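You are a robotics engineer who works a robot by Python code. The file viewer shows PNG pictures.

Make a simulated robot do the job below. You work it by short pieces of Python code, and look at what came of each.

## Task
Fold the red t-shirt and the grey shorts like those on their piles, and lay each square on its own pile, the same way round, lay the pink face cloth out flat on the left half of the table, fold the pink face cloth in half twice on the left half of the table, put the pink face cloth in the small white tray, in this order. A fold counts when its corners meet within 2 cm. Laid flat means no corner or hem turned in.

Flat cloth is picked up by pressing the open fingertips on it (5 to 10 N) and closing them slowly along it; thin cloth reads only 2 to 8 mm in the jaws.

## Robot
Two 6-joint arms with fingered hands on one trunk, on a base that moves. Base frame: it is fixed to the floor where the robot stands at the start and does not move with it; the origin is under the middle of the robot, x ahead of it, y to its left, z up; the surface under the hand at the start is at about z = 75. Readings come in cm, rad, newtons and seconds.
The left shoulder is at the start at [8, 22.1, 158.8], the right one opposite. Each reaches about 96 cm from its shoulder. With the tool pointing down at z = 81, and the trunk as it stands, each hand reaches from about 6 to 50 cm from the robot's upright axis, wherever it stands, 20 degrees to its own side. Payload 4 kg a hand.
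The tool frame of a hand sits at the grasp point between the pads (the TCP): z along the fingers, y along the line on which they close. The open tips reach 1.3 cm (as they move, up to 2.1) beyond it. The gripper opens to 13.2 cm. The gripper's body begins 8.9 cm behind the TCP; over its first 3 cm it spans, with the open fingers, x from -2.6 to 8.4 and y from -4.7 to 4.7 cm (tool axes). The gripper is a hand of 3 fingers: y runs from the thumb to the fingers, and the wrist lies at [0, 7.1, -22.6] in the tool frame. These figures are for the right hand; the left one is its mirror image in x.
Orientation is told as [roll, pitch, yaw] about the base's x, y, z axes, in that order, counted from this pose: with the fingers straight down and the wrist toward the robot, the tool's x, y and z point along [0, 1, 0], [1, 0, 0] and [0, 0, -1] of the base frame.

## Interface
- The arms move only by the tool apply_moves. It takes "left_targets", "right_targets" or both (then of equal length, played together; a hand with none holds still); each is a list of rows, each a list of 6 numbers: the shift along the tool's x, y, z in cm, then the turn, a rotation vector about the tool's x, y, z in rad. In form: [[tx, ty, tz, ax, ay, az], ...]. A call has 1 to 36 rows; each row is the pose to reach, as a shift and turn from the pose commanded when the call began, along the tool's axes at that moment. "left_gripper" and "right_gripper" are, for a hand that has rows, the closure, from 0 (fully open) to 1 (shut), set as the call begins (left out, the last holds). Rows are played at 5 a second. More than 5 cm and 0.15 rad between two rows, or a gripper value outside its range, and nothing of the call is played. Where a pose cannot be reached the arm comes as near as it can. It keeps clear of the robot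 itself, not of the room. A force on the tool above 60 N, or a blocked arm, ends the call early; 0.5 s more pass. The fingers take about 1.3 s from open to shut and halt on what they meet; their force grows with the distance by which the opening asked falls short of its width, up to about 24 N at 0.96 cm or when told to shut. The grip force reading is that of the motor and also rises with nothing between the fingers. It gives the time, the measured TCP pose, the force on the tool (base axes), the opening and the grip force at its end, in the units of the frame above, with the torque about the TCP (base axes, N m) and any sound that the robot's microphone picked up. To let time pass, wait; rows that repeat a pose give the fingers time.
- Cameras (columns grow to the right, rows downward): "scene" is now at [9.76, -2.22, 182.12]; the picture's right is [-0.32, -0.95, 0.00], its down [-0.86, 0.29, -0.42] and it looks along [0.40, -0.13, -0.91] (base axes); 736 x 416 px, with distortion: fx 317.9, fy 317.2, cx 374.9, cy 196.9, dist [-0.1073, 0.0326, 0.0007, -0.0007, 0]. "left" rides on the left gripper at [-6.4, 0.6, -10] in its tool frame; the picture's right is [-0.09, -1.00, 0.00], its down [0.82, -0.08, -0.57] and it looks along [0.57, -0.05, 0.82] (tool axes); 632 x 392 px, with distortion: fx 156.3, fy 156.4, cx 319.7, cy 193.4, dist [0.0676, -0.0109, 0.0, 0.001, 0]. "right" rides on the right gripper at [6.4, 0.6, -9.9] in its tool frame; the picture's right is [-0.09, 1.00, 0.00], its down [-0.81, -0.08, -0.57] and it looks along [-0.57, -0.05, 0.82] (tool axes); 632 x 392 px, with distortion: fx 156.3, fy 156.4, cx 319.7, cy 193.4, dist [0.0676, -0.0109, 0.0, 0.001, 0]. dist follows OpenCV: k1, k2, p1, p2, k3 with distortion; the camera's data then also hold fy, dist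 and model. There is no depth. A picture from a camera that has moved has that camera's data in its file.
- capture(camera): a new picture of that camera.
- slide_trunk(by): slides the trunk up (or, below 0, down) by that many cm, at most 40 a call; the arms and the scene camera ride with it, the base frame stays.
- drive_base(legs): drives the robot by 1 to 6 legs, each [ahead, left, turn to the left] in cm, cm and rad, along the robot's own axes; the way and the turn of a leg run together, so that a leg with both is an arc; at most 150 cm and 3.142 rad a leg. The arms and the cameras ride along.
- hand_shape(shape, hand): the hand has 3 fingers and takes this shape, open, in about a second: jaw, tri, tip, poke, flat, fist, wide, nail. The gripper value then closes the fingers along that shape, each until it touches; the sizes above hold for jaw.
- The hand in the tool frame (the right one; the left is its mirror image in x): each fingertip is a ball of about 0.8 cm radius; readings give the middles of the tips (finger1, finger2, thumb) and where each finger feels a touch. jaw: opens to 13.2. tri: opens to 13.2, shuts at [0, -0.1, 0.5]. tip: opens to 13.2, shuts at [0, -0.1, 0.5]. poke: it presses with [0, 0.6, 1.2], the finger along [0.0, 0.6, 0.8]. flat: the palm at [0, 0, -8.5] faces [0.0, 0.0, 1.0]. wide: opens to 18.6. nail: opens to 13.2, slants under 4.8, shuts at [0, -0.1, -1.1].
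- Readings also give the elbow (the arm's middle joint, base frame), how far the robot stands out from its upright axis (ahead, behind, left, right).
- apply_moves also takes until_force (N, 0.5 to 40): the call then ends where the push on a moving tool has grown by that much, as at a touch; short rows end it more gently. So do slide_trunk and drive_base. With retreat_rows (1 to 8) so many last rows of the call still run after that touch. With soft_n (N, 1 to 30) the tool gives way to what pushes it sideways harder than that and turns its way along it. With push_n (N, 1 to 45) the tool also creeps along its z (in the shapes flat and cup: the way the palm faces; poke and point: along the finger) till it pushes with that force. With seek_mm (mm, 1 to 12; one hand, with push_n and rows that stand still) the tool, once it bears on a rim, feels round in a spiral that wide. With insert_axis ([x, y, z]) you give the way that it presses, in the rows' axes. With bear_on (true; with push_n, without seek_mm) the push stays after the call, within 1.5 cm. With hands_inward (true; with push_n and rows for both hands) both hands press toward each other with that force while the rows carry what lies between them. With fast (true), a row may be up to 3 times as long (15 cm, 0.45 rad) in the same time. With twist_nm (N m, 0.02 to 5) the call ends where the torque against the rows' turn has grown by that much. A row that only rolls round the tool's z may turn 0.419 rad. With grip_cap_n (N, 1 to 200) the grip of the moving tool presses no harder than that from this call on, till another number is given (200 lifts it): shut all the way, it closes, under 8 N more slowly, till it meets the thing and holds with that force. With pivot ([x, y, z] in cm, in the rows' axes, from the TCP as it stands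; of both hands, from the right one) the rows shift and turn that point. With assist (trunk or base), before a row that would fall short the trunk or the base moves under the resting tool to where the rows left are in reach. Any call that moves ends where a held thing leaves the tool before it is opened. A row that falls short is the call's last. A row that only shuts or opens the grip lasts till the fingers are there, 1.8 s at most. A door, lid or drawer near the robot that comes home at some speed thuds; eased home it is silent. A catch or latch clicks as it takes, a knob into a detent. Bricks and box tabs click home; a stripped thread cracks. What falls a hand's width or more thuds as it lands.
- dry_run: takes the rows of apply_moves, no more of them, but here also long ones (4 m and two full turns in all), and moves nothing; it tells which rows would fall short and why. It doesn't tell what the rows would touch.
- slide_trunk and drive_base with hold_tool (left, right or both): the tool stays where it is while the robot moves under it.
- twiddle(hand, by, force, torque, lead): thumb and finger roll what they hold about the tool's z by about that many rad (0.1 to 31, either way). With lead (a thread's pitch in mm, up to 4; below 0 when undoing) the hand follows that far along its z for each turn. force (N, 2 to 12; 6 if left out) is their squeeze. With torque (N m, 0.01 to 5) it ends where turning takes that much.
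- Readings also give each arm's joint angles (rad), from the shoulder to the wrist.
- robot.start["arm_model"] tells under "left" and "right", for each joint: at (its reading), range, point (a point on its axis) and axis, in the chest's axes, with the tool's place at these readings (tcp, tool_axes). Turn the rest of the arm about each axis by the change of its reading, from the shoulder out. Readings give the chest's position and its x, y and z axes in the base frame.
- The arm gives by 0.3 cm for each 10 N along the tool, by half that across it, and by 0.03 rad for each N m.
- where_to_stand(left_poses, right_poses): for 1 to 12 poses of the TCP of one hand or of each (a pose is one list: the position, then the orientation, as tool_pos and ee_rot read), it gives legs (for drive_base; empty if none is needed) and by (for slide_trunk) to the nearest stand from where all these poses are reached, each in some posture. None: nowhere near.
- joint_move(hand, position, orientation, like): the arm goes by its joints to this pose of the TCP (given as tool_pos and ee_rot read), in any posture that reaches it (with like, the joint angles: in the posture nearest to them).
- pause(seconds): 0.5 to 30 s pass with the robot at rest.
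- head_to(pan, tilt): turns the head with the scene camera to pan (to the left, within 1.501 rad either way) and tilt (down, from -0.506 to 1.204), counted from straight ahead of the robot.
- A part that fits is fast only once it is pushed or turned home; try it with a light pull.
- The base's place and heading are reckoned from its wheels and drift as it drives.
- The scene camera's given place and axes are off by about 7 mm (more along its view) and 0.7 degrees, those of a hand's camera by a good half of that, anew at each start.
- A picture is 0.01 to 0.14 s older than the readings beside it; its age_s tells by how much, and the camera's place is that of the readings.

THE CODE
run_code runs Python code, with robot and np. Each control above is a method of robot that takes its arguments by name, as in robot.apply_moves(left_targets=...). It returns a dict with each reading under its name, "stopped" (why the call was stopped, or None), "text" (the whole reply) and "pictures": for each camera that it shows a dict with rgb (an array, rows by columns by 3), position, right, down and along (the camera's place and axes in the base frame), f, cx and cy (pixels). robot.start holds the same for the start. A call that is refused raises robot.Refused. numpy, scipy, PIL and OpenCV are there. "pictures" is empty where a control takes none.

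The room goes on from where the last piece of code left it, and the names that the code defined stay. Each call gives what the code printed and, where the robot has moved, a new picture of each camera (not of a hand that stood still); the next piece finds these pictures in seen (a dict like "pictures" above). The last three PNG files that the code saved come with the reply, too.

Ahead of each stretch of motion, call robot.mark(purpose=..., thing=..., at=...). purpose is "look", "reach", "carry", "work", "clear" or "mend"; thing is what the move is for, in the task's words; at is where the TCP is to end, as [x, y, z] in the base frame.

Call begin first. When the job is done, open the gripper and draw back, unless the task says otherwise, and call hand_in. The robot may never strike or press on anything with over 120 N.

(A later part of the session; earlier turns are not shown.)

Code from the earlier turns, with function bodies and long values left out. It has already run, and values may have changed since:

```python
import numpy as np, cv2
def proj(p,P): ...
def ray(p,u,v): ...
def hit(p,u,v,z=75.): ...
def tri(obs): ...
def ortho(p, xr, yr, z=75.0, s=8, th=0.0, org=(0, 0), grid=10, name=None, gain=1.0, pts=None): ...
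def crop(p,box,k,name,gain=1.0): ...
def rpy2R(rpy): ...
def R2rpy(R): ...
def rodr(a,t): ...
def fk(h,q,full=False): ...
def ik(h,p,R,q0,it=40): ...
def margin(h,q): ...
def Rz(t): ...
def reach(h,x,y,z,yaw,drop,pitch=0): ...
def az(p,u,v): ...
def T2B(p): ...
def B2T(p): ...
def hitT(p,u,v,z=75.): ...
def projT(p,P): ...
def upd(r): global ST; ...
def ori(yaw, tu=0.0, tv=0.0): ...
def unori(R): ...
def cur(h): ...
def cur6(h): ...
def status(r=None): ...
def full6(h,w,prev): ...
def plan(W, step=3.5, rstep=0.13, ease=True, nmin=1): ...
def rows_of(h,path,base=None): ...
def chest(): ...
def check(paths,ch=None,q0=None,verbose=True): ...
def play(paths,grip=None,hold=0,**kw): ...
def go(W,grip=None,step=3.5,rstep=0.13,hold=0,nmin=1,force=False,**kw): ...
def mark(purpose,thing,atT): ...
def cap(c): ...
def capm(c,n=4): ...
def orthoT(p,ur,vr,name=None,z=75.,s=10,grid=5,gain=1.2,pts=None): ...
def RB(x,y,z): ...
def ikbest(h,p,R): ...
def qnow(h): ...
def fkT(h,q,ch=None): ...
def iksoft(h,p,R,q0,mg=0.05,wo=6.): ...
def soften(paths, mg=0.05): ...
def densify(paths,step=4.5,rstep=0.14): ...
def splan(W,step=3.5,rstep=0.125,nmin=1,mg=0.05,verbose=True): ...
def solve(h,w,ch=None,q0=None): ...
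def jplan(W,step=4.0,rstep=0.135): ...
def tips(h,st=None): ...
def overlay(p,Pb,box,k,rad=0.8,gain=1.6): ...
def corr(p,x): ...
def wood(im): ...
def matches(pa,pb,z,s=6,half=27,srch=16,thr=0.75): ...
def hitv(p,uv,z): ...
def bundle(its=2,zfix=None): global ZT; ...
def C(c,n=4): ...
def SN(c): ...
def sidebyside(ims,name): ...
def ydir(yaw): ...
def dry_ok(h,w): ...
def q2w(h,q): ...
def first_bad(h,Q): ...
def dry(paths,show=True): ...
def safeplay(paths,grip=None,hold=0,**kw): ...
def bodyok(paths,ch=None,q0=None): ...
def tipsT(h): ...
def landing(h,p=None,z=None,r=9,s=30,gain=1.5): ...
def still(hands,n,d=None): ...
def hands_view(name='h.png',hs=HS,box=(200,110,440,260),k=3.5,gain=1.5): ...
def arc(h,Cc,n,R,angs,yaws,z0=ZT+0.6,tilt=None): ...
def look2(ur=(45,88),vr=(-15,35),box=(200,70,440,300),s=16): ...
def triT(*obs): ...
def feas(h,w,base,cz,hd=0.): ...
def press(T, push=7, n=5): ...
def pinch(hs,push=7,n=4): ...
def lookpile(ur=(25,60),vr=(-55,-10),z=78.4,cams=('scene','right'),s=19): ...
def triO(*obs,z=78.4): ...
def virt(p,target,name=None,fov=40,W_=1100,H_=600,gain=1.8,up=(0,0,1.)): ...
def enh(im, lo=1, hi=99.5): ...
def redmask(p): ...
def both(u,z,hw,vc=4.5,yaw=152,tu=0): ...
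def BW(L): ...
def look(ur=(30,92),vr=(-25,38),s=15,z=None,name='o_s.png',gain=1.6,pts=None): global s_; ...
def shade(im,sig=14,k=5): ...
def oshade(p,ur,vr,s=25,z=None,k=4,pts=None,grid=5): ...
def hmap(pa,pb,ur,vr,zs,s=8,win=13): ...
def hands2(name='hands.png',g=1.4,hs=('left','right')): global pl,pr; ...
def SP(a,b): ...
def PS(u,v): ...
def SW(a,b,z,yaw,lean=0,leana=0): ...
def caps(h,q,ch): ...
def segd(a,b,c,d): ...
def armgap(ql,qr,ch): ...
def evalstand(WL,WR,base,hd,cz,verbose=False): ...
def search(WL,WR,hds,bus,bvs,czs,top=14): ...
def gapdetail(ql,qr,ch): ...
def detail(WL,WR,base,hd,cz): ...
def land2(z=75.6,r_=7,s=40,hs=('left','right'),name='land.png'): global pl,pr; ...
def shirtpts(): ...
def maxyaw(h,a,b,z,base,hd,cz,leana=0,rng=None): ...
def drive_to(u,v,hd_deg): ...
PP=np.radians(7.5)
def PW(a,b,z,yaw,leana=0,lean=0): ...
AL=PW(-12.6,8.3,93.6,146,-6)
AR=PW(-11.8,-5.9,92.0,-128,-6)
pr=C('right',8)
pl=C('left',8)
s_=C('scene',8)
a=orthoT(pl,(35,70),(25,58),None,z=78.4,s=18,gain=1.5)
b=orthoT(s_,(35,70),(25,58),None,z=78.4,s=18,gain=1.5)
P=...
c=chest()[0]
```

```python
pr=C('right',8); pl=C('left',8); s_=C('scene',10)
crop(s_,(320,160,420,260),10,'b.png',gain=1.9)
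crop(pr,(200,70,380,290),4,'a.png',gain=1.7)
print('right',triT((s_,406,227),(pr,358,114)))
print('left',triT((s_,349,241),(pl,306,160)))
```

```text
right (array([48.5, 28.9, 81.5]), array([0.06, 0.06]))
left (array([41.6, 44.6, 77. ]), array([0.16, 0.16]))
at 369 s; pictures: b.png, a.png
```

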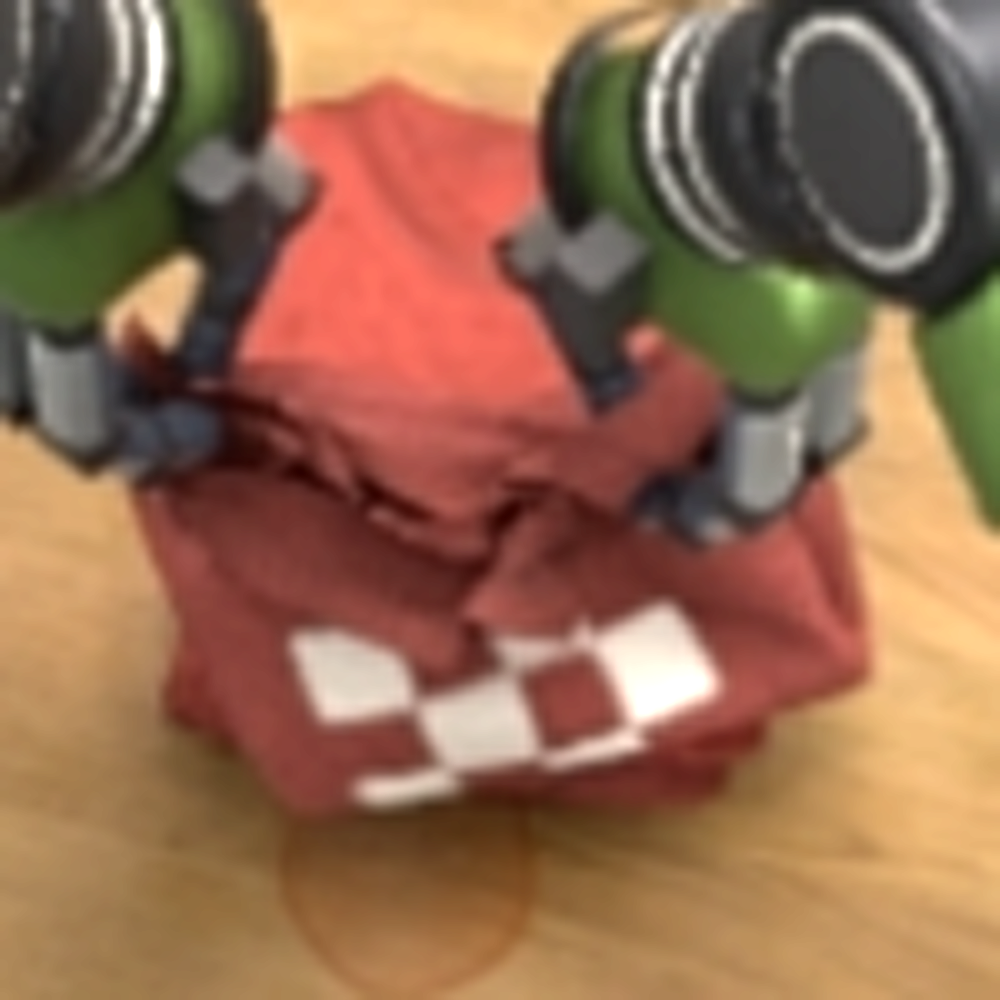

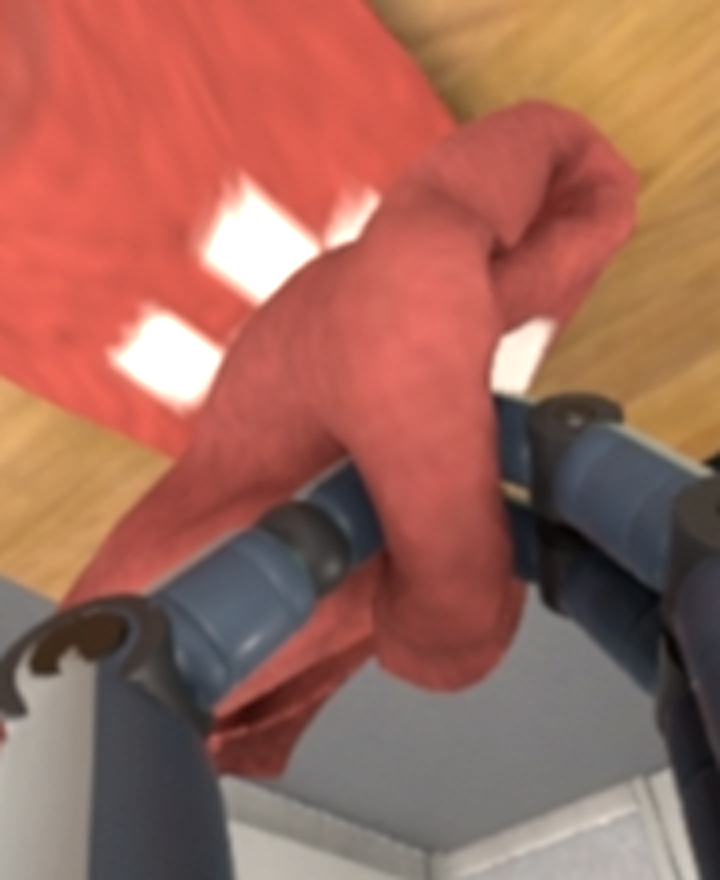

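```python
mark('mend','red t-shirt',[43,41,98])
hd=np.degrees(np.arctan2(chest()[1][1,0],chest()[1][0,0])); b0=chest()[0][:2]
TL=PW(-1.5,8.3,99.3,147,-32); TR=PW(-1.5,-5.8,97.3,-127,-32)
for cz in (149.1,151.1,153.1):
    print(cz,feas('left',TL,b0,cz,np.radians(hd)),feas('right',TR,b0,cz,np.radians(hd)))
```

```text
149.1 (np.True_, array([-0.23116345, -0.01270711,  1.99734721,  0.36570839, -1.87033536,  2.91794912])) (np.True_, array([-0.34707899, -0.03459217,  1.9335559 ,  0.52399079, -1.69885672,  2.95635285]))
151.1 (np.True_, array([-0.23116752, -0.02747364,  1.95308017,  0.35984976, -1.81512427,  2.89612927])) (np.True_, array([-0.34719157, -0.04472168,  1.88519883,  0.52095643, -1.64810378,  2.92703026]))
153.1 (np.True_, array([-0.23116905, -0.03906829,  1.90605385,  0.35532317, -1.76019792,  2.87507089])) (np.True_, array([-0.34729554, -0.05174529,  1.83400735,  0.5194298 , -1.59752769,  2.89809018]))
at 369 s; pictures: none, as the robot has not moved
```

```python
r=upd(robot.slide_trunk(by=5)); 
P=plan({'left':[TL],'right':[TR]},step=2.0); check(P); print(bodyok(P))
r=safeplay(P); status()
hands2(); look((25,75),(15,65),18,z=78.4)
```

```text
chk left n 5 err 0.01 margin [1.63 1.04 0.49 2.5  0.14 0.09] maxdq [0.   0.03 0.03 0.02 0.12 0.04] |q5|min 1.45 elbow zmin 112 qend [-0.23 -0.01  2.    0.37 -1.87  2.92]
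 chk right n 5 err 0.01 margin [1.46 1.05 0.53 2.34 0.31 0.05] maxdq [0.02 0.02 0.04 0.06 0.08 0.03] |q5|min 1.40 elbow zmin 112 qend [-0.35 -0.03  1.93  0.52 -1.7   2.95]
True
t 372.0 stopped None base [10.4 28.9] -0.044 chest z 149.14
  left [ 42.8  48.   99.3 154.2 -31.7  -4.2] F [-0.6  0.2  0.1] w 0.69 gf 23.8 q [-0.22 -0.02  2.    0.37 -1.86  2.9 ]
  right [  44.6   34.2   97.5 -119.2  -31.8   -4.3] F [-0.1 -0.   0.7] w 1.02 gf 23.4 q [-0.36 -0.04  1.93  0.52 -1.69  2.96]
at 373 s; pictures: scene, right, left, hands.png, o_s.png
```

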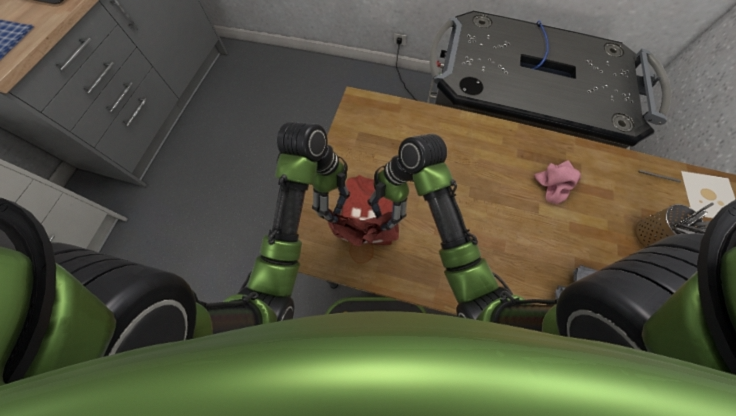

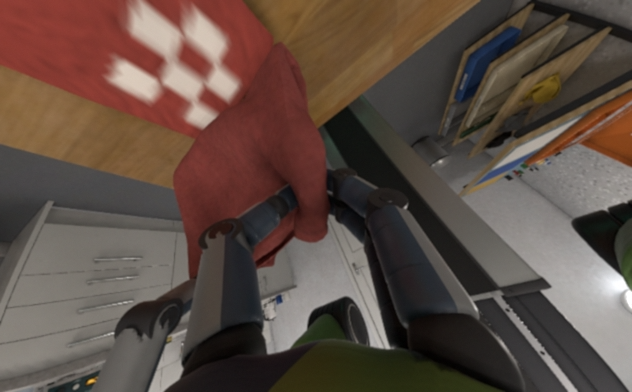

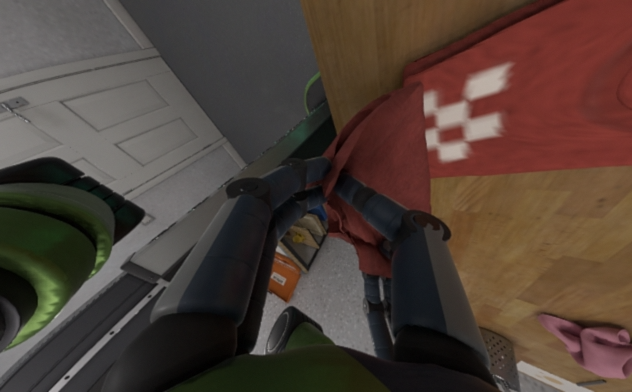

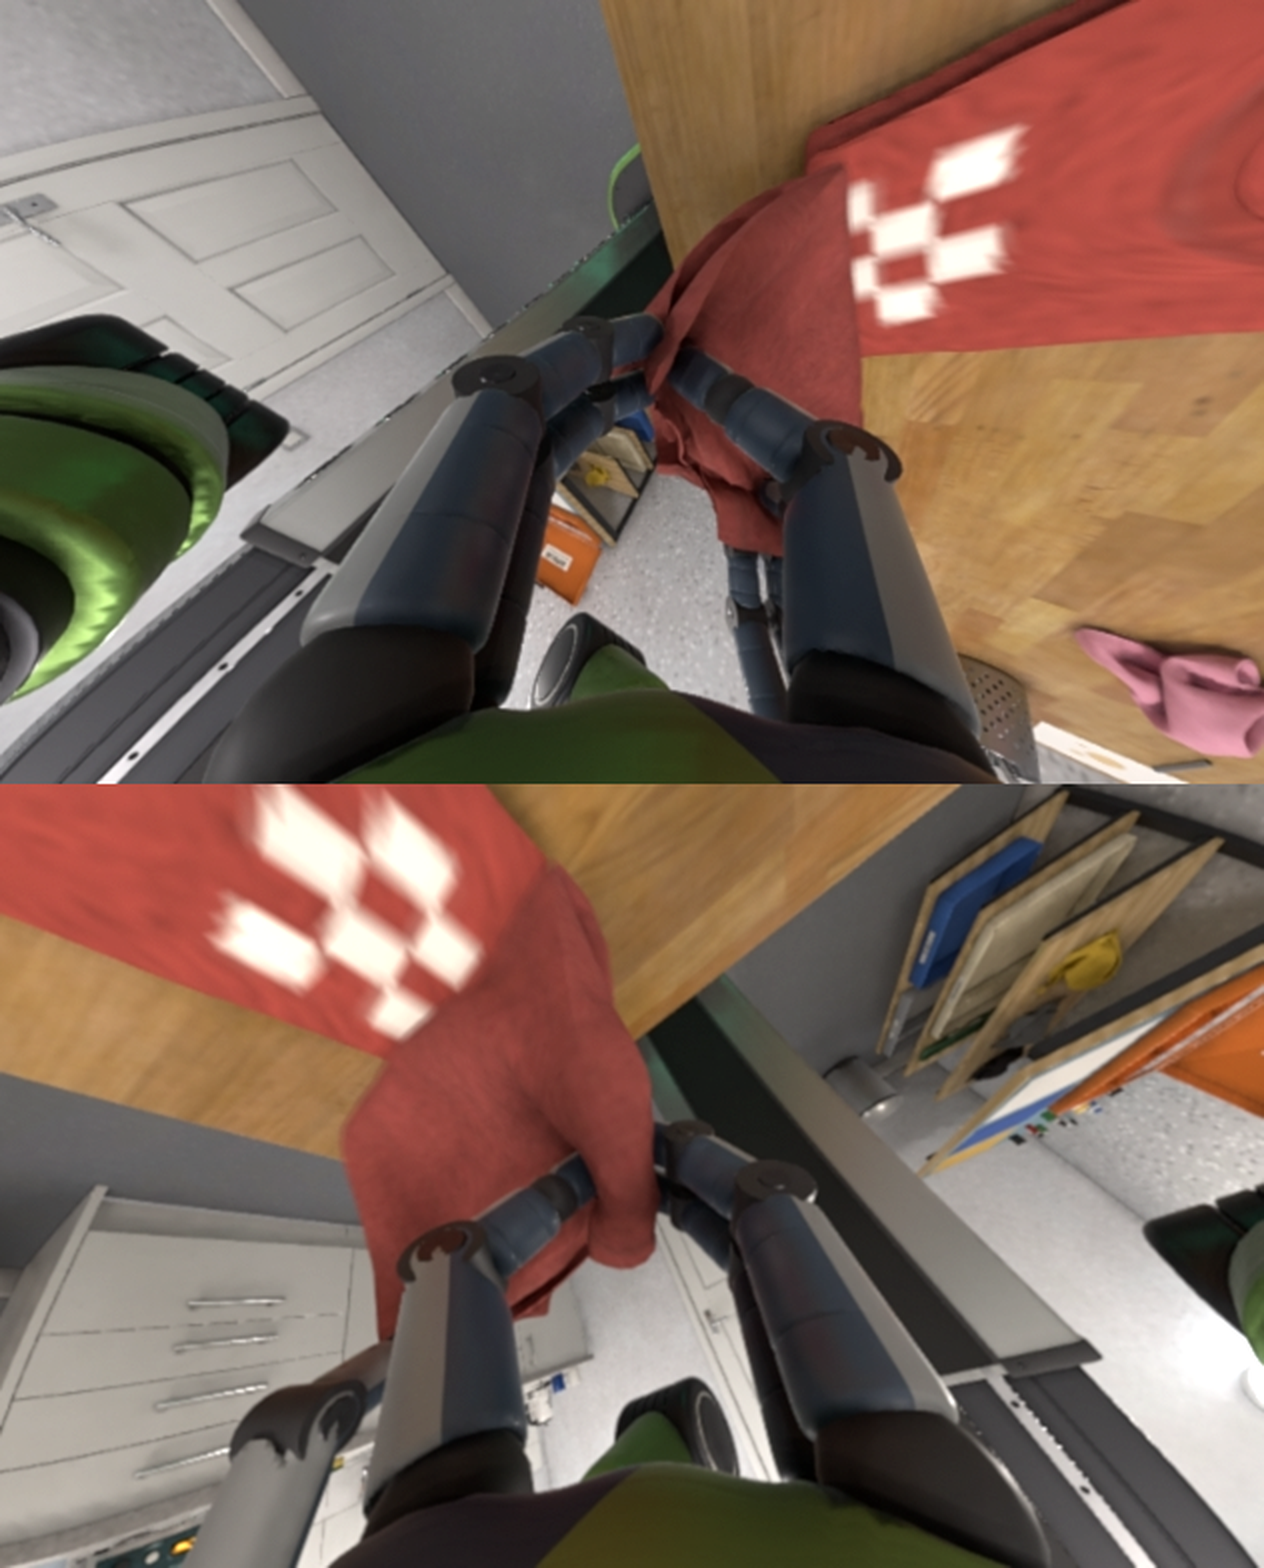

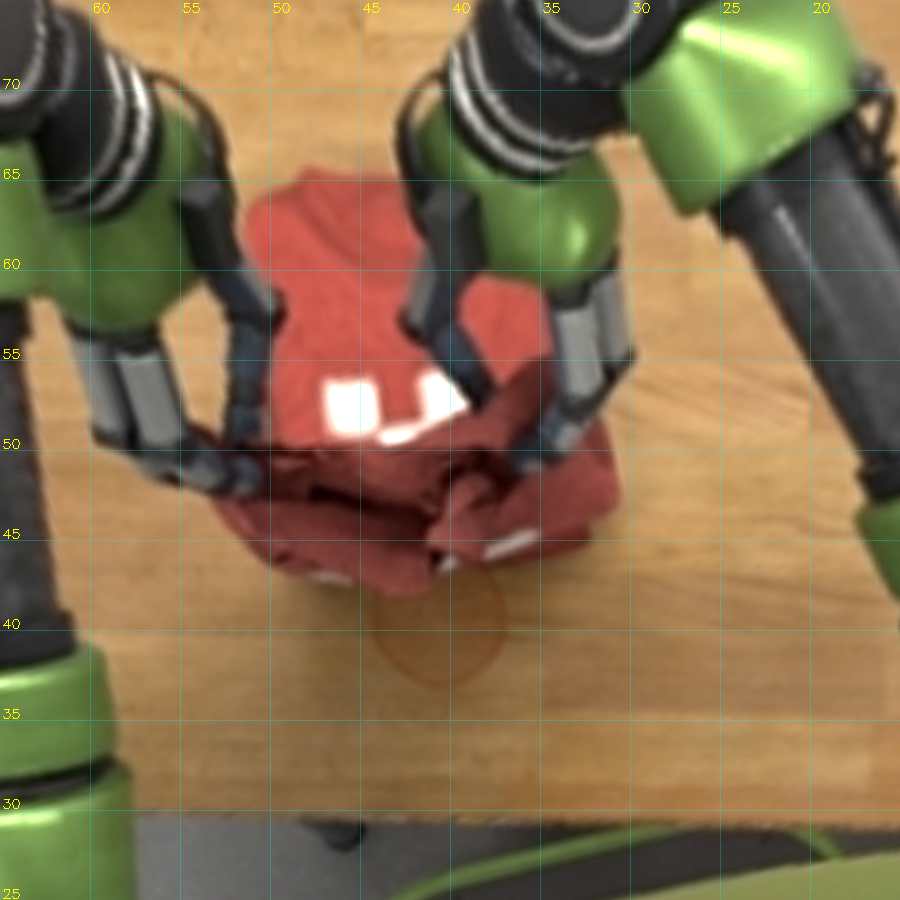

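```python
pr=C('right',8); pl=C('left',8); s_=C('scene',10)
crop(s_,(320,160,420,260),10,'b.png',gain=2.0)
crop(pr,(160,20,340,240),4,'a.png',gain=2.0)
crop(pl,(300,50,480,270),4,'c.png',gain=2.0)
print('left',triT((pl,421,83),(pr,172,178)))
print('right',triT((s_,398,240),(pr,300,80)), triT((s_,398,240),(pr,280,43)))
for z in (78.5,80,82): print(z,np.round(hitT(pr,279,43,z),1),np.round(hitT(s_,398,240,z),1),np.round(hitT(pl,421,83,z),1))
```

```text
left (array([47.5, 49.5, 86.8]), array([0.04, 0.04]))
right (array([44.9, 30.9, 84.3]), array([0.48, 0.48])) (array([46.4, 30.8, 79. ]), array([0.4, 0.4]))
78.5 [46.3 31.3 78.5] [46.5 30.4 78.5] [46.5 47.3 78.5]
80 [46.8 31.3 80. ] [46.1 30.4 80. ] [46.6 47.7 80. ]
82 [47.5 31.3 82. ] [45.5 30.4 82. ] [46.9 48.2 82. ]
at 373 s; pictures: b.png, a.png, c.png
```

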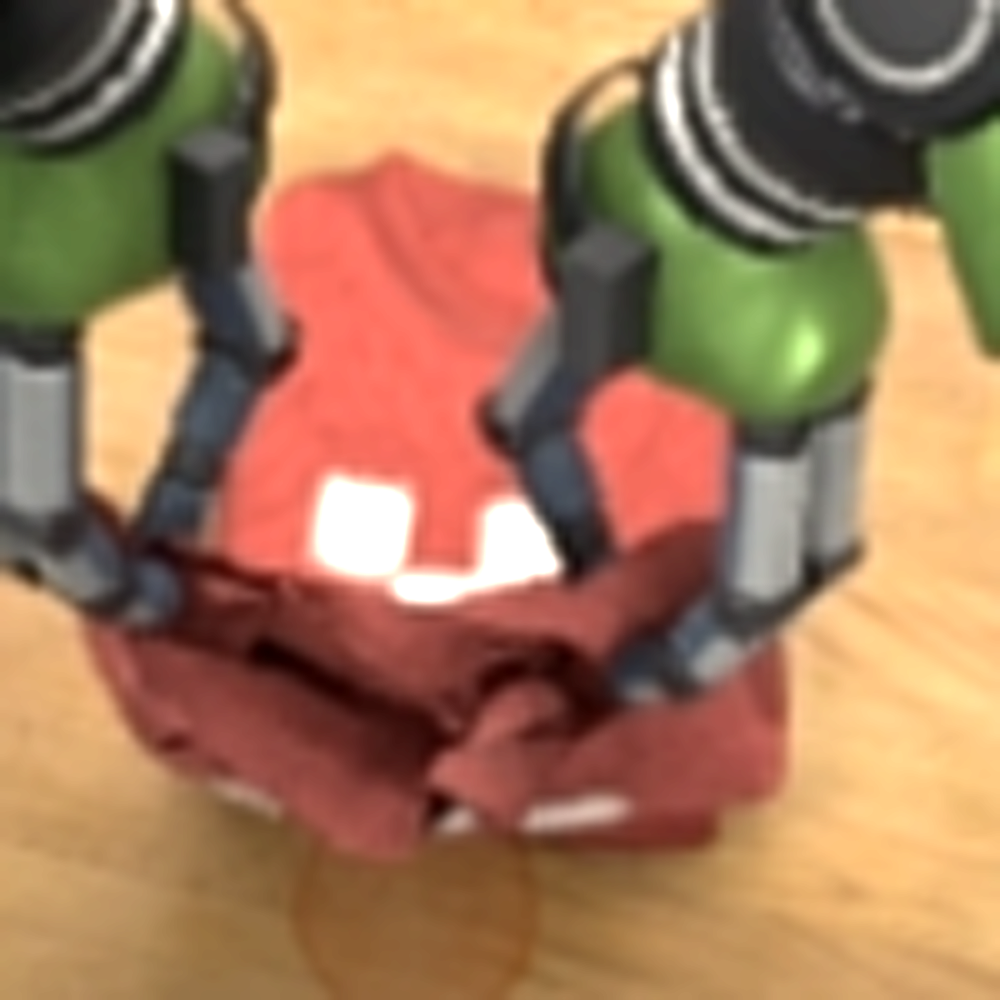

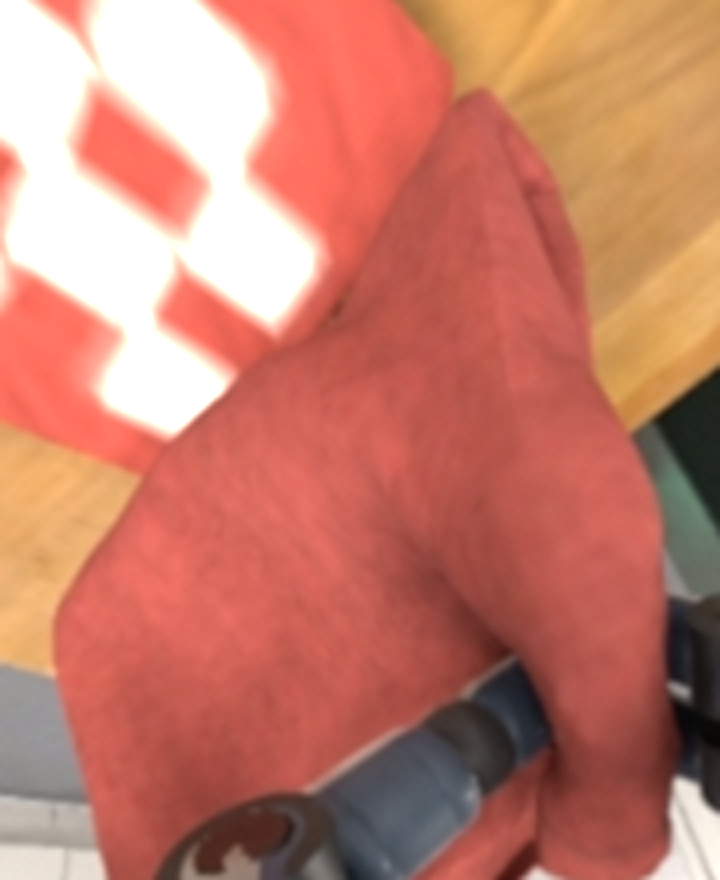

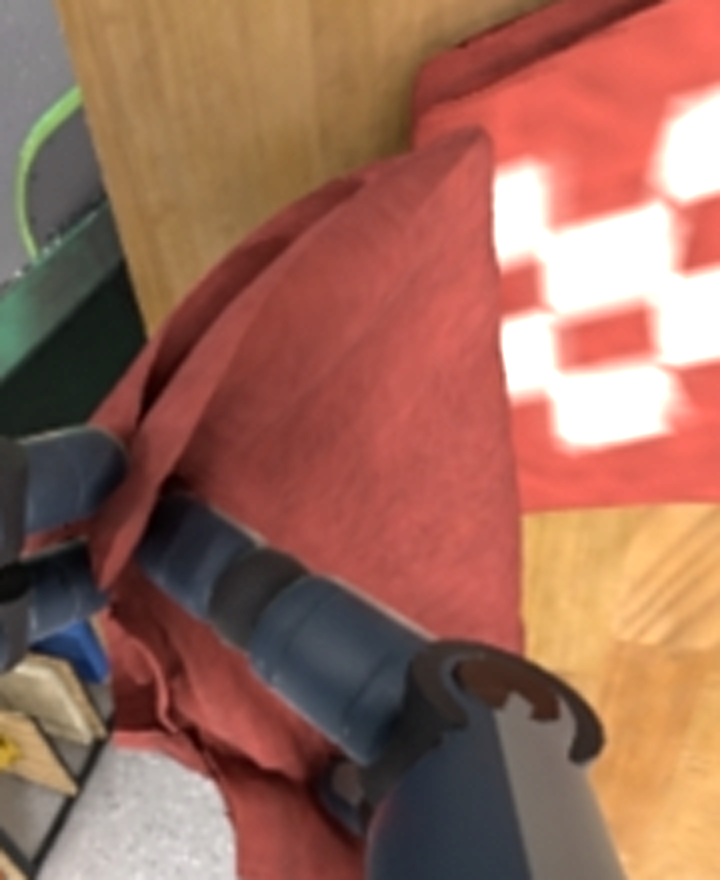

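```python
ARC=[(-3,96.5,0.0,0.9,-32),(1,96.2,0.1,0.85,-33),(6,94.7,0.3,0.75,-34),(10.3,91.4,0.55,0.6,-36),(13.6,86.9,0.75,0.4,-38),(15.3,83.3,0.9,0.15,-40)]
def arcw(ARC,bl=7.9,br=-6.2):
    WL=[PW(a+da,bl,z+dz,148,ln) for a,z,da,dz,ln in ARC]; WR=[PW(a-da,br,z-dz,-128,ln) for a,z,da,dz,ln in ARC]
    return WL,WR
WL,WR=arcw(ARC)
for cz in (149.1,146,144):
    print(cz,[(bool(feas('left',a,b0,cz,np.radians(hd))[0]),bool(feas('right',b,b0,cz,np.radians(hd))[0])) for a,b in zip(WL,WR)])
detail(WL[:4],WR[:4],b0,hd,149.1); detail(WL[3:],WR[3:],b0,hd,144.1)
```

```text
149.1 [(True, True), (True, True), (True, True), (True, True), (True, True), (True, True)]
146 [(True, False), (True, True), (True, True), (True, True), (True, True), (True, True)]
144 [(False, False), (False, False), (True, True), (True, True), (True, True), (True, True)]
left [[-0.25 -0.07  2.    0.35 -1.81  2.93]
 [-0.24  0.05  1.86  0.35 -1.81  2.91]
 [-0.22  0.18  1.64  0.35 -1.75  2.87]
 [-0.21  0.32  1.33  0.35 -1.63  2.82]]
right [[-0.36 -0.08  1.94  0.51 -1.65  2.96]
 [-0.31  0.02  1.82  0.53 -1.67  2.91]
 [-0.26  0.14  1.63  0.54 -1.65  2.85]
 [-0.22  0.26  1.36  0.55 -1.57  2.76]]
[(4.5, 'body', 'body'), (5.8, 'wrist', 'body')]
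[(4.5, 'body', 'body'), (5.7, 'body', 'thumb')]
[(4.5, 'body', 'body'), (5.7, 'body', 'thumb')]
[(4.5, 'body', 'body'), (5.6, 'body', 'thumb')]
left [[-0.21  0.33  1.47  0.35 -1.77  2.87]
 [-0.2   0.46  1.14  0.35 -1.6   2.8 ]
 [-0.2   0.59  0.8   0.36 -1.44  2.74]]
right [[-0.22  0.26  1.51  0.55 -1.7   2.84]
 [-0.2   0.37  1.22  0.56 -1.58  2.74]
 [-0.19  0.46  0.96  0.57 -1.48  2.66]]
[(4.5, 'body', 'body'), (5.6, 'body', 'thumb')]
[(4.5, 'body', 'body'), (5.5, 'body', 'thumb')]
[(4.6, 'body', 'body'), (5.3, 'body', 'thumb')]
at 373 s; pictures: none, as the robot has not moved
```

```python
mark('carry','red t-shirt',((WL[-1]+WR[-1])/2)[:3])
P=plan({'left':WL[:5],'right':WR[:5]},step=2.2); check(P); print(bodyok(P))
r=safeplay(P); status()
pile=[(44.3,48.5),(46.5,31.5),(63.8,51.6),(65.5,33.8),(65.7,48),(67,38.2)]
hands2(); look((35,75),(20,62),24,z=80,pts=pile)
```

```text
chk left n 13 err 0.01 margin [1.62 1.09 0.56 2.5  0.15 0.08] maxdq [0.01 0.06 0.14 0.02 0.06 0.03] |q5|min 1.45 elbow zmin 111 qend [-0.2   0.48  0.95  0.35 -1.45  2.74]
 chk right n 13 err 0.02 margin [1.5  1.07 0.62 2.3  0.32 0.04] maxdq [0.03 0.05 0.12 0.01 0.04 0.04] |q5|min 1.44 elbow zmin 112 qend [-0.2   0.39  1.03  0.57 -1.44  2.66]
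True
t 376.0 stopped None base [10.4 28.9] -0.044 chest z 149.22
  left [ 58.8  49.6  87.3 155.4 -37.4  -4.9] F [ 0.7 -0.2 -0.9] w 0.68 gf 24.3 q [-0.2   0.47  0.96  0.35 -1.44  2.74]
  right [  59.    35.2   86.3 -120.7  -37.4   -5. ] F [-0.2 -0.3 -0.5] w 1.02 gf 23.8 q [-0.2   0.39  1.03  0.56 -1.43  2.65]
at 379 s; pictures: scene, right, left, hands.png, o_s.png
```

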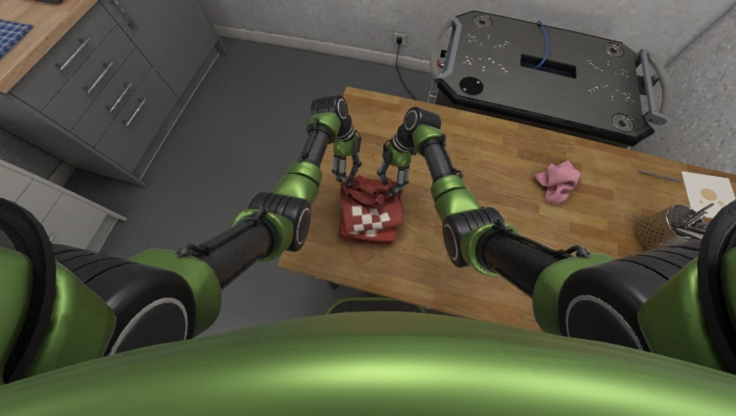

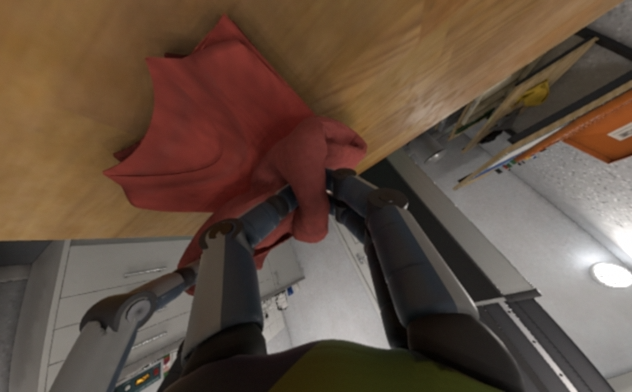

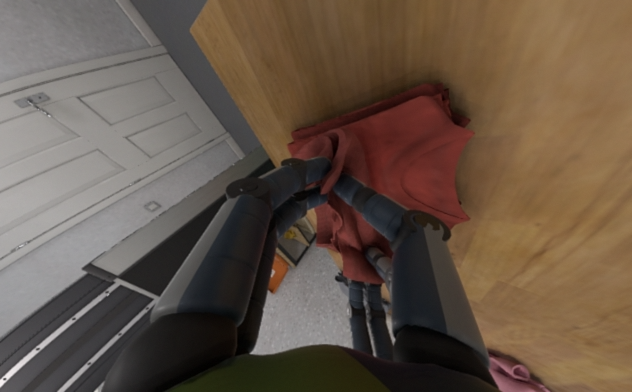

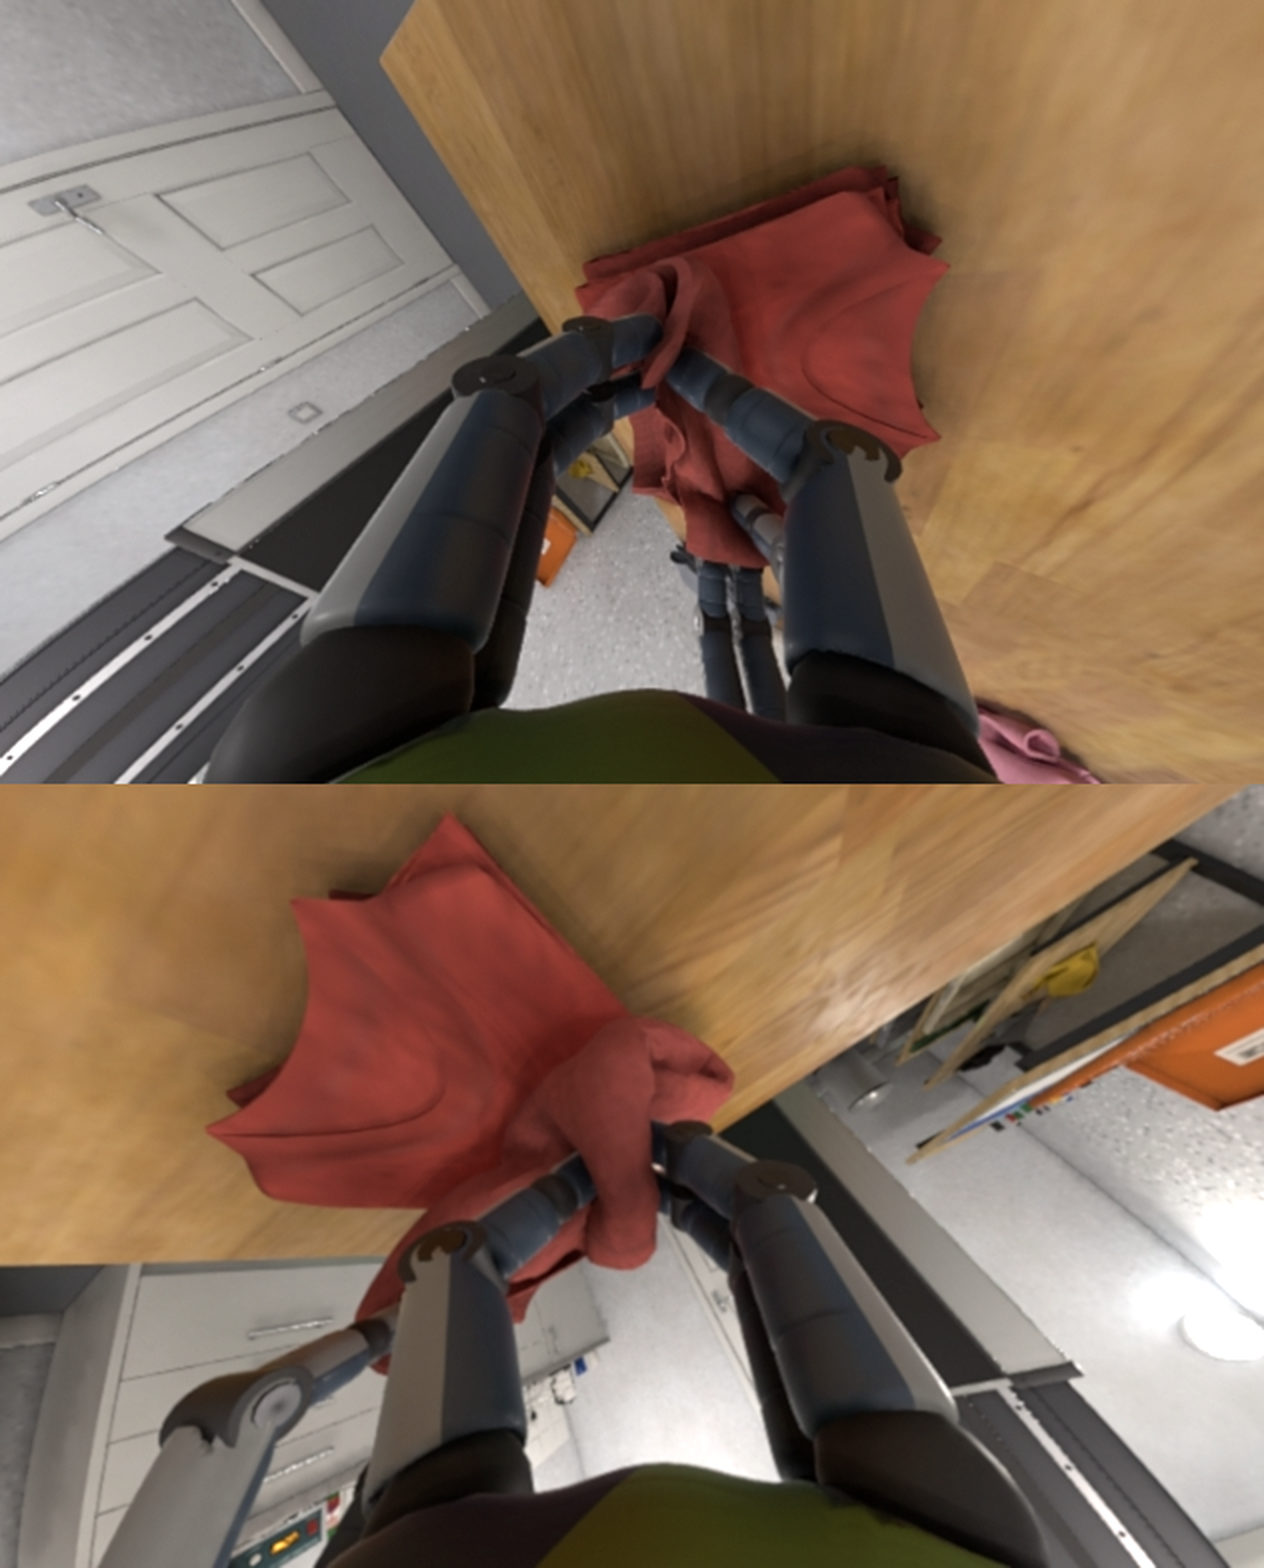

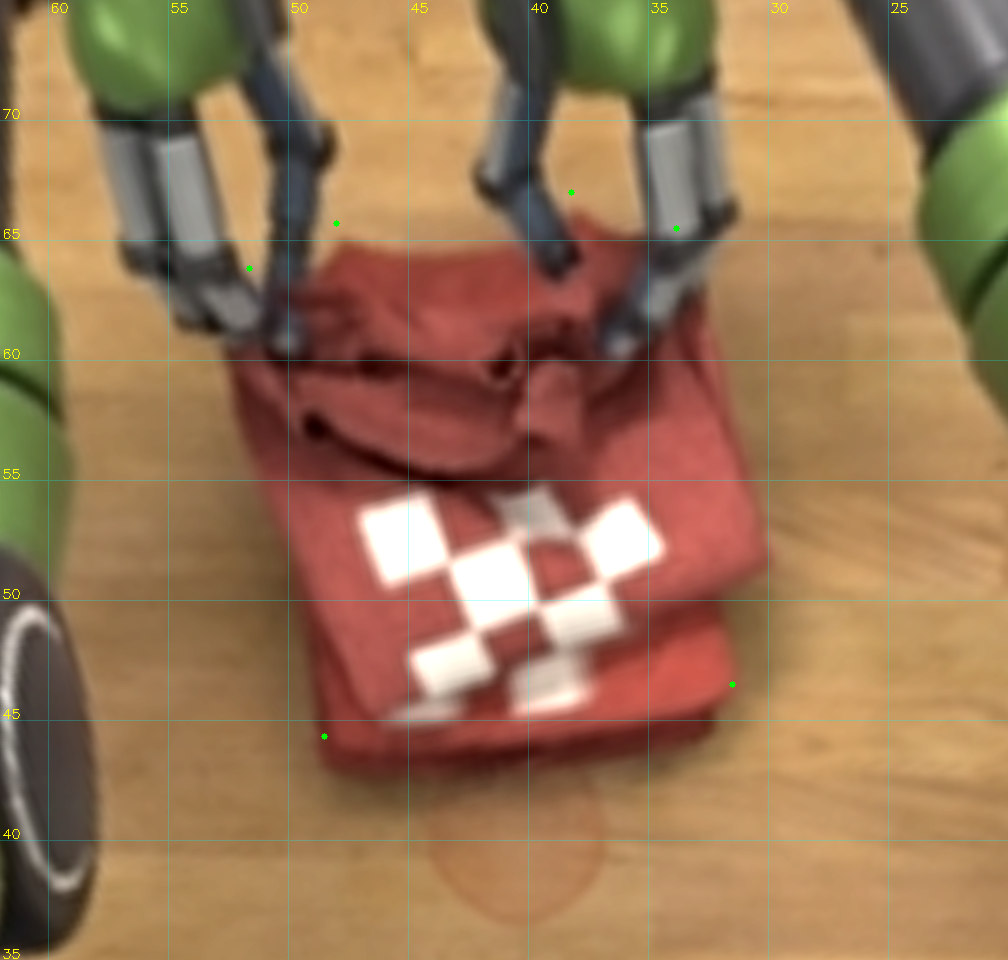

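```python
P=plan({'left':[PW(16.0,7.7,83.8,148,-40)],'right':[PW(14.6,-6.3,84.0,-128,-40)]},step=1.8); check(P); r=safeplay(P)
mark('clear','red t-shirt',PW(20,-10,90,0)[:3])
r=upd(robot.apply_moves(**still(['right'],1),right_gripper=0.6))
P=plan({'right':[PW(18,-6.8,84.3,-128,-36),PW(22,-7.5,85.5,-128,-26),PW(20,-13,91,-125,-10)]},step=2.2); check(P); print(bodyok(P)); r=safeplay(P); status()
hands2(); look((35,75),(20,62),24,z=80,pts=pile)
```

```text
chk left n 4 err 0.02 margin [1.67 1.49 0.46 2.49 0.58 0.27] maxdq [0.   0.08 0.18 0.01 0.08 0.03] |q5|min 1.24 elbow zmin 118 qend [-0.2   0.67  0.5   0.37 -1.24  2.66]
 chk right n 4 err 0.02 margin [1.67 1.55 0.71 2.27 0.58 0.36] maxdq [0.   0.05 0.12 0.01 0.04 0.03] |q5|min 1.34 elbow zmin 116 qend [-0.19  0.52  0.74  0.59 -1.34  2.56]
 chk right n 10 err 0.01 margin [1.69 1.36 0.63 2.27 0.65 0.45] maxdq [0.02 0.11 0.23 0.03 0.03 0.03] |q5|min 1.24 elbow zmin 113 qend [-0.08  0.21  1.5   0.51 -1.36  2.41]
True
t 387.9 stopped None base [10.4 28.9] -0.044 chest z 149.22
  left [ 59.8  49.8  83.9 156.  -39.8  -5.6] F [ 0.   0.2 -0.1] w 0.68 gf 23.6 q [-0.2   0.64  0.55  0.37 -1.26  2.67]
  right [  66.9   29.7   91.  -117.7   -9.8   -1.1] F [-0.4 -0.1 -0.3] w 5.26 gf 0.1 q [-0.08  0.21  1.5   0.5  -1.35  2.41]
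at 388 s; pictures: scene, right, left, hands.png, o_s.png
```

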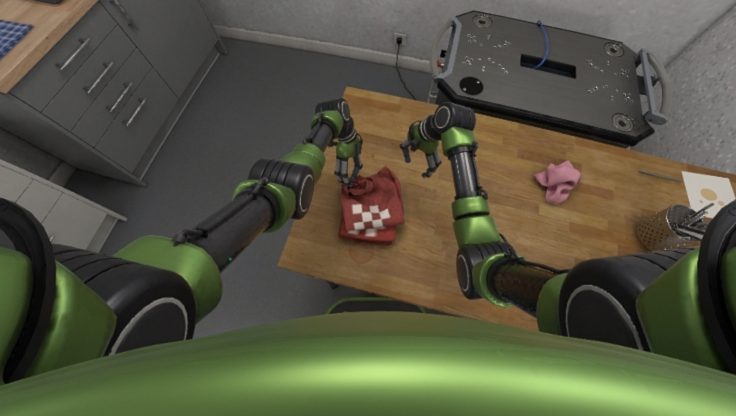

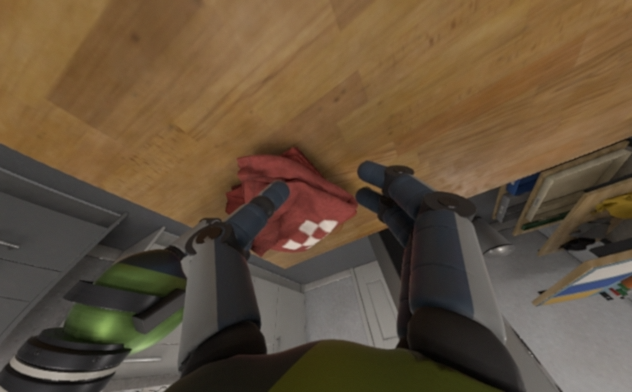

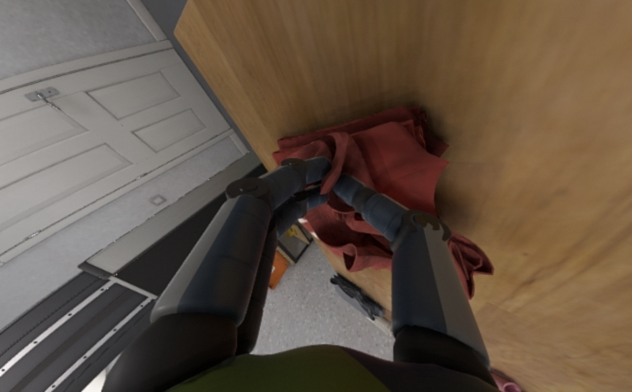

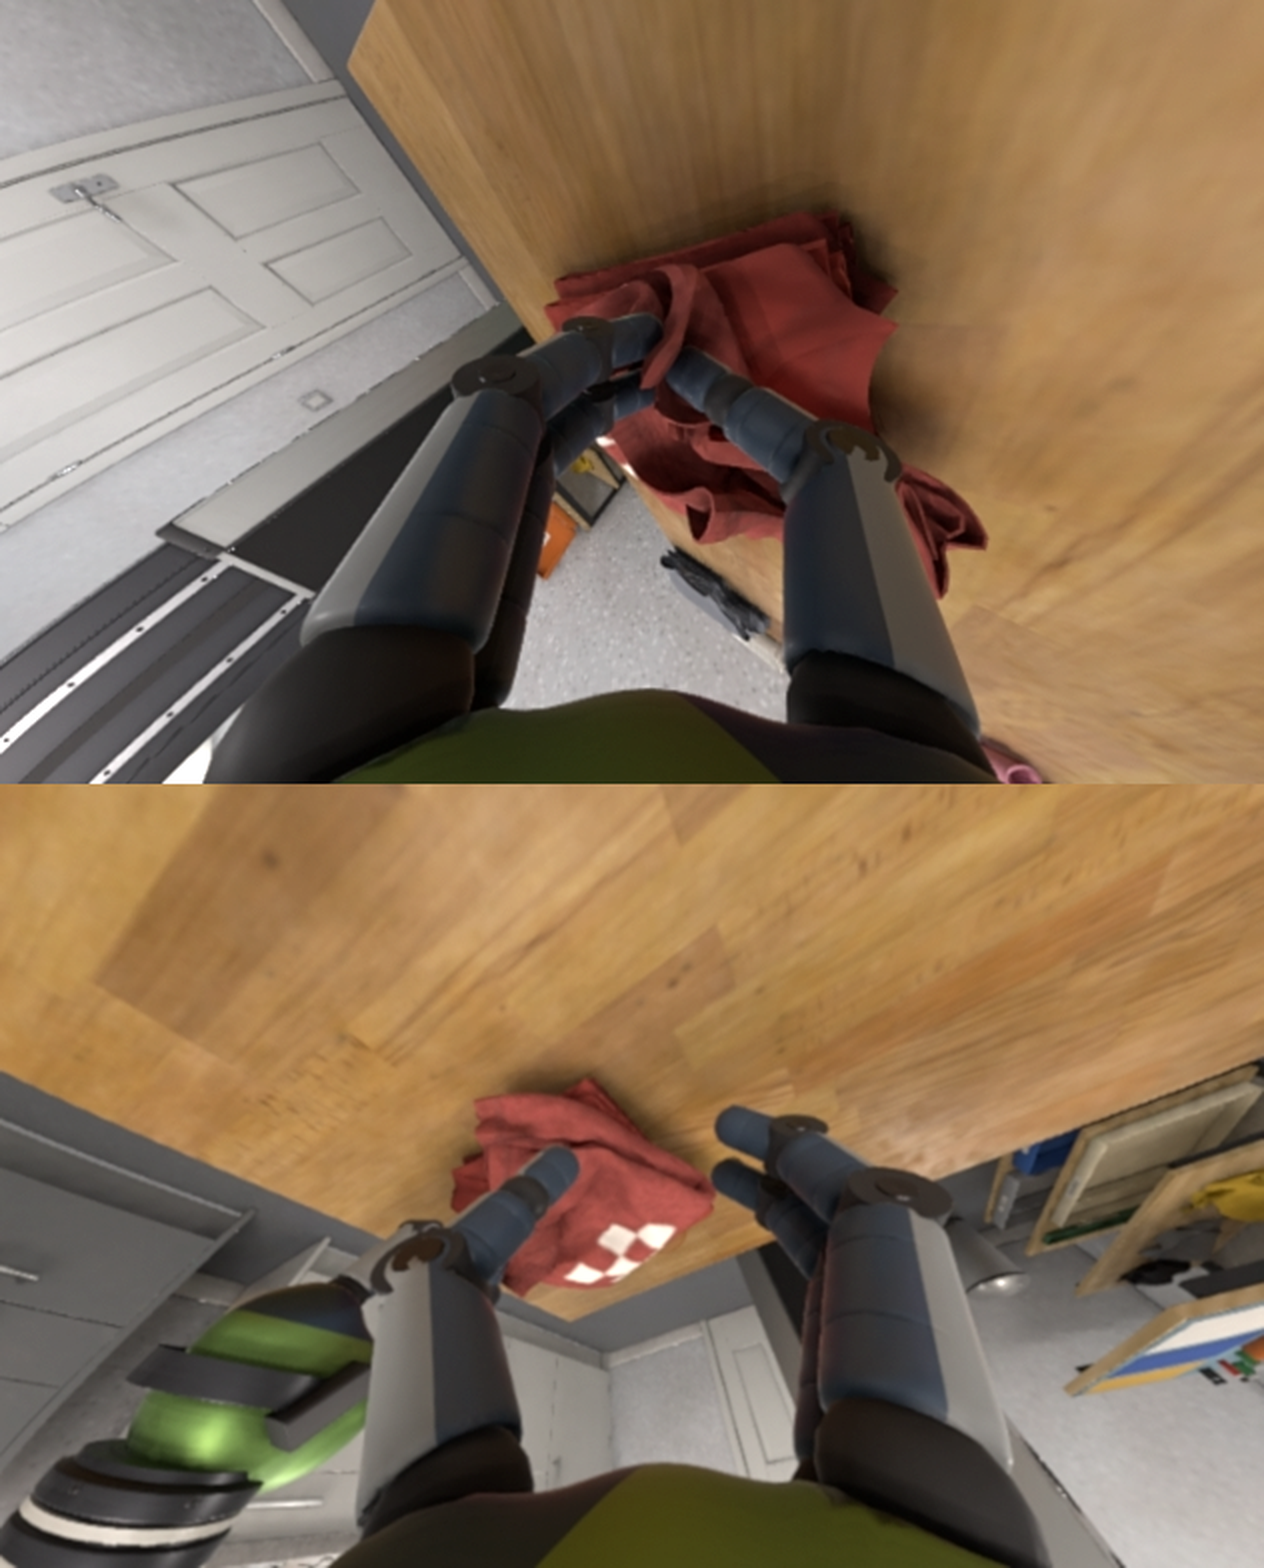

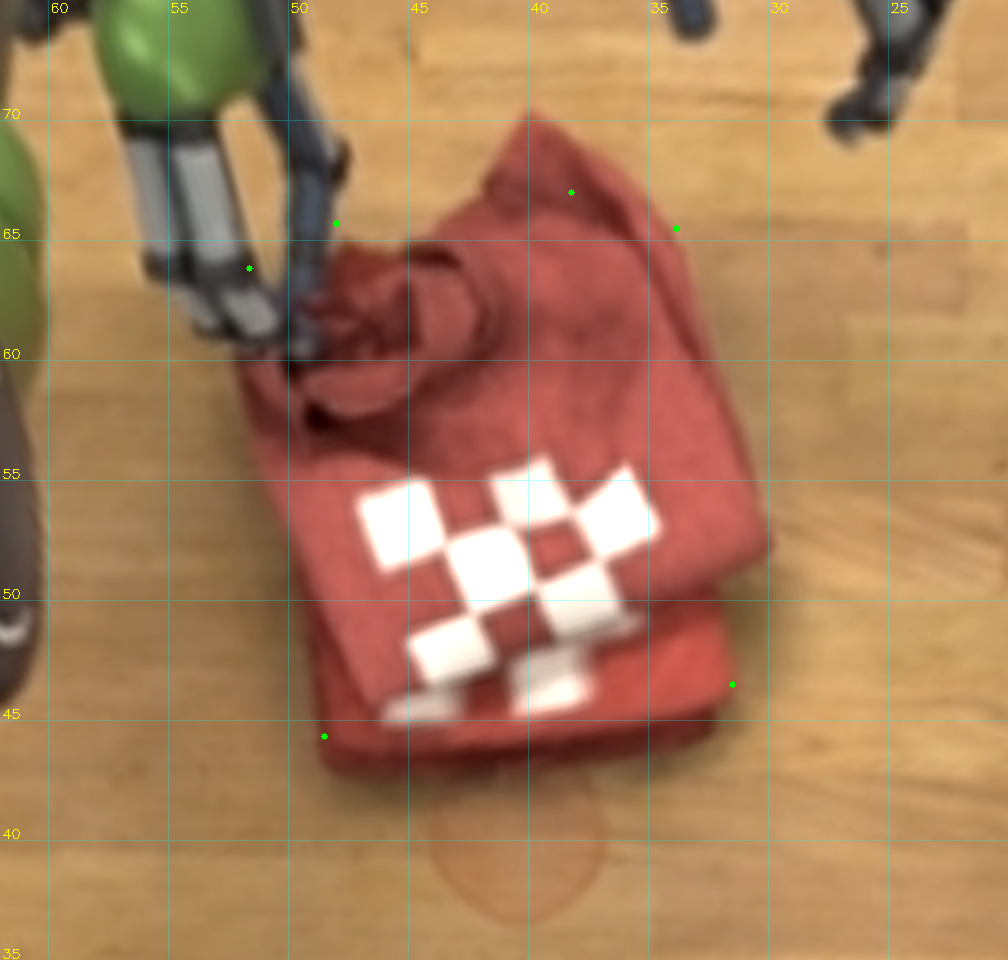

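```python
print('NR corner',triT((C('scene',8),404,219),(C('right',6),357,207)))
G=np.array([53.2,31.7,80.3,-92,0,33.])
mark('mend','red t-shirt',G[:3])
P=plan({'right':[(58,26,88,-104,-3,18),G+[0,-2.3,3.2,0,0,0]]},step=3.2); check(P); print(bodyok(P))
qr,_=solve('right',G); print(gapdetail(qnow('left'),qr,chest()),qr)
r=safeplay(P,grip={'right':0.63}); status()
hands2(hs=('right',)); look((35,75),(20,62),24,z=80,pts=pile)
```

```text
NR corner (array([52.5, 30. , 82.1]), array([0.03, 0.03]))
 chk right n 8 err 0.01 margin [1.67 0.97 0.87 1.56 0.59 0.65] maxdq [0.07 0.1  0.08 0.14 0.02 0.18] |q5|min 1.35 elbow zmin 112 qend [ 0.18 -0.18  1.48  1.3  -1.41  1.36]
True
[(15.6, 'fing', 'thumb'), (15.8, 'thumb', 'thumb')] [ 0.1017208  -0.13477725  1.33828521  1.34558307 -1.31605644  1.27782905]
t 390.8 stopped None base [10.4 28.9] -0.044 chest z 149.13
  left [ 59.8  49.8  84.  156.  -39.8  -5.6] F [-0.5 -0.4  0.3] w 0.68 gf 24.1 q [-0.2   0.64  0.55  0.37 -1.26  2.67]
  right [ 53.   29.3  83.5 -91.9  -0.1  32.7] F [-0.3  1.   0.3] w 4.88 gf 0.1 q [ 0.18 -0.18  1.48  1.3  -1.4   1.35]
at 391 s; pictures: scene, right, hands.png, o_s.png
```

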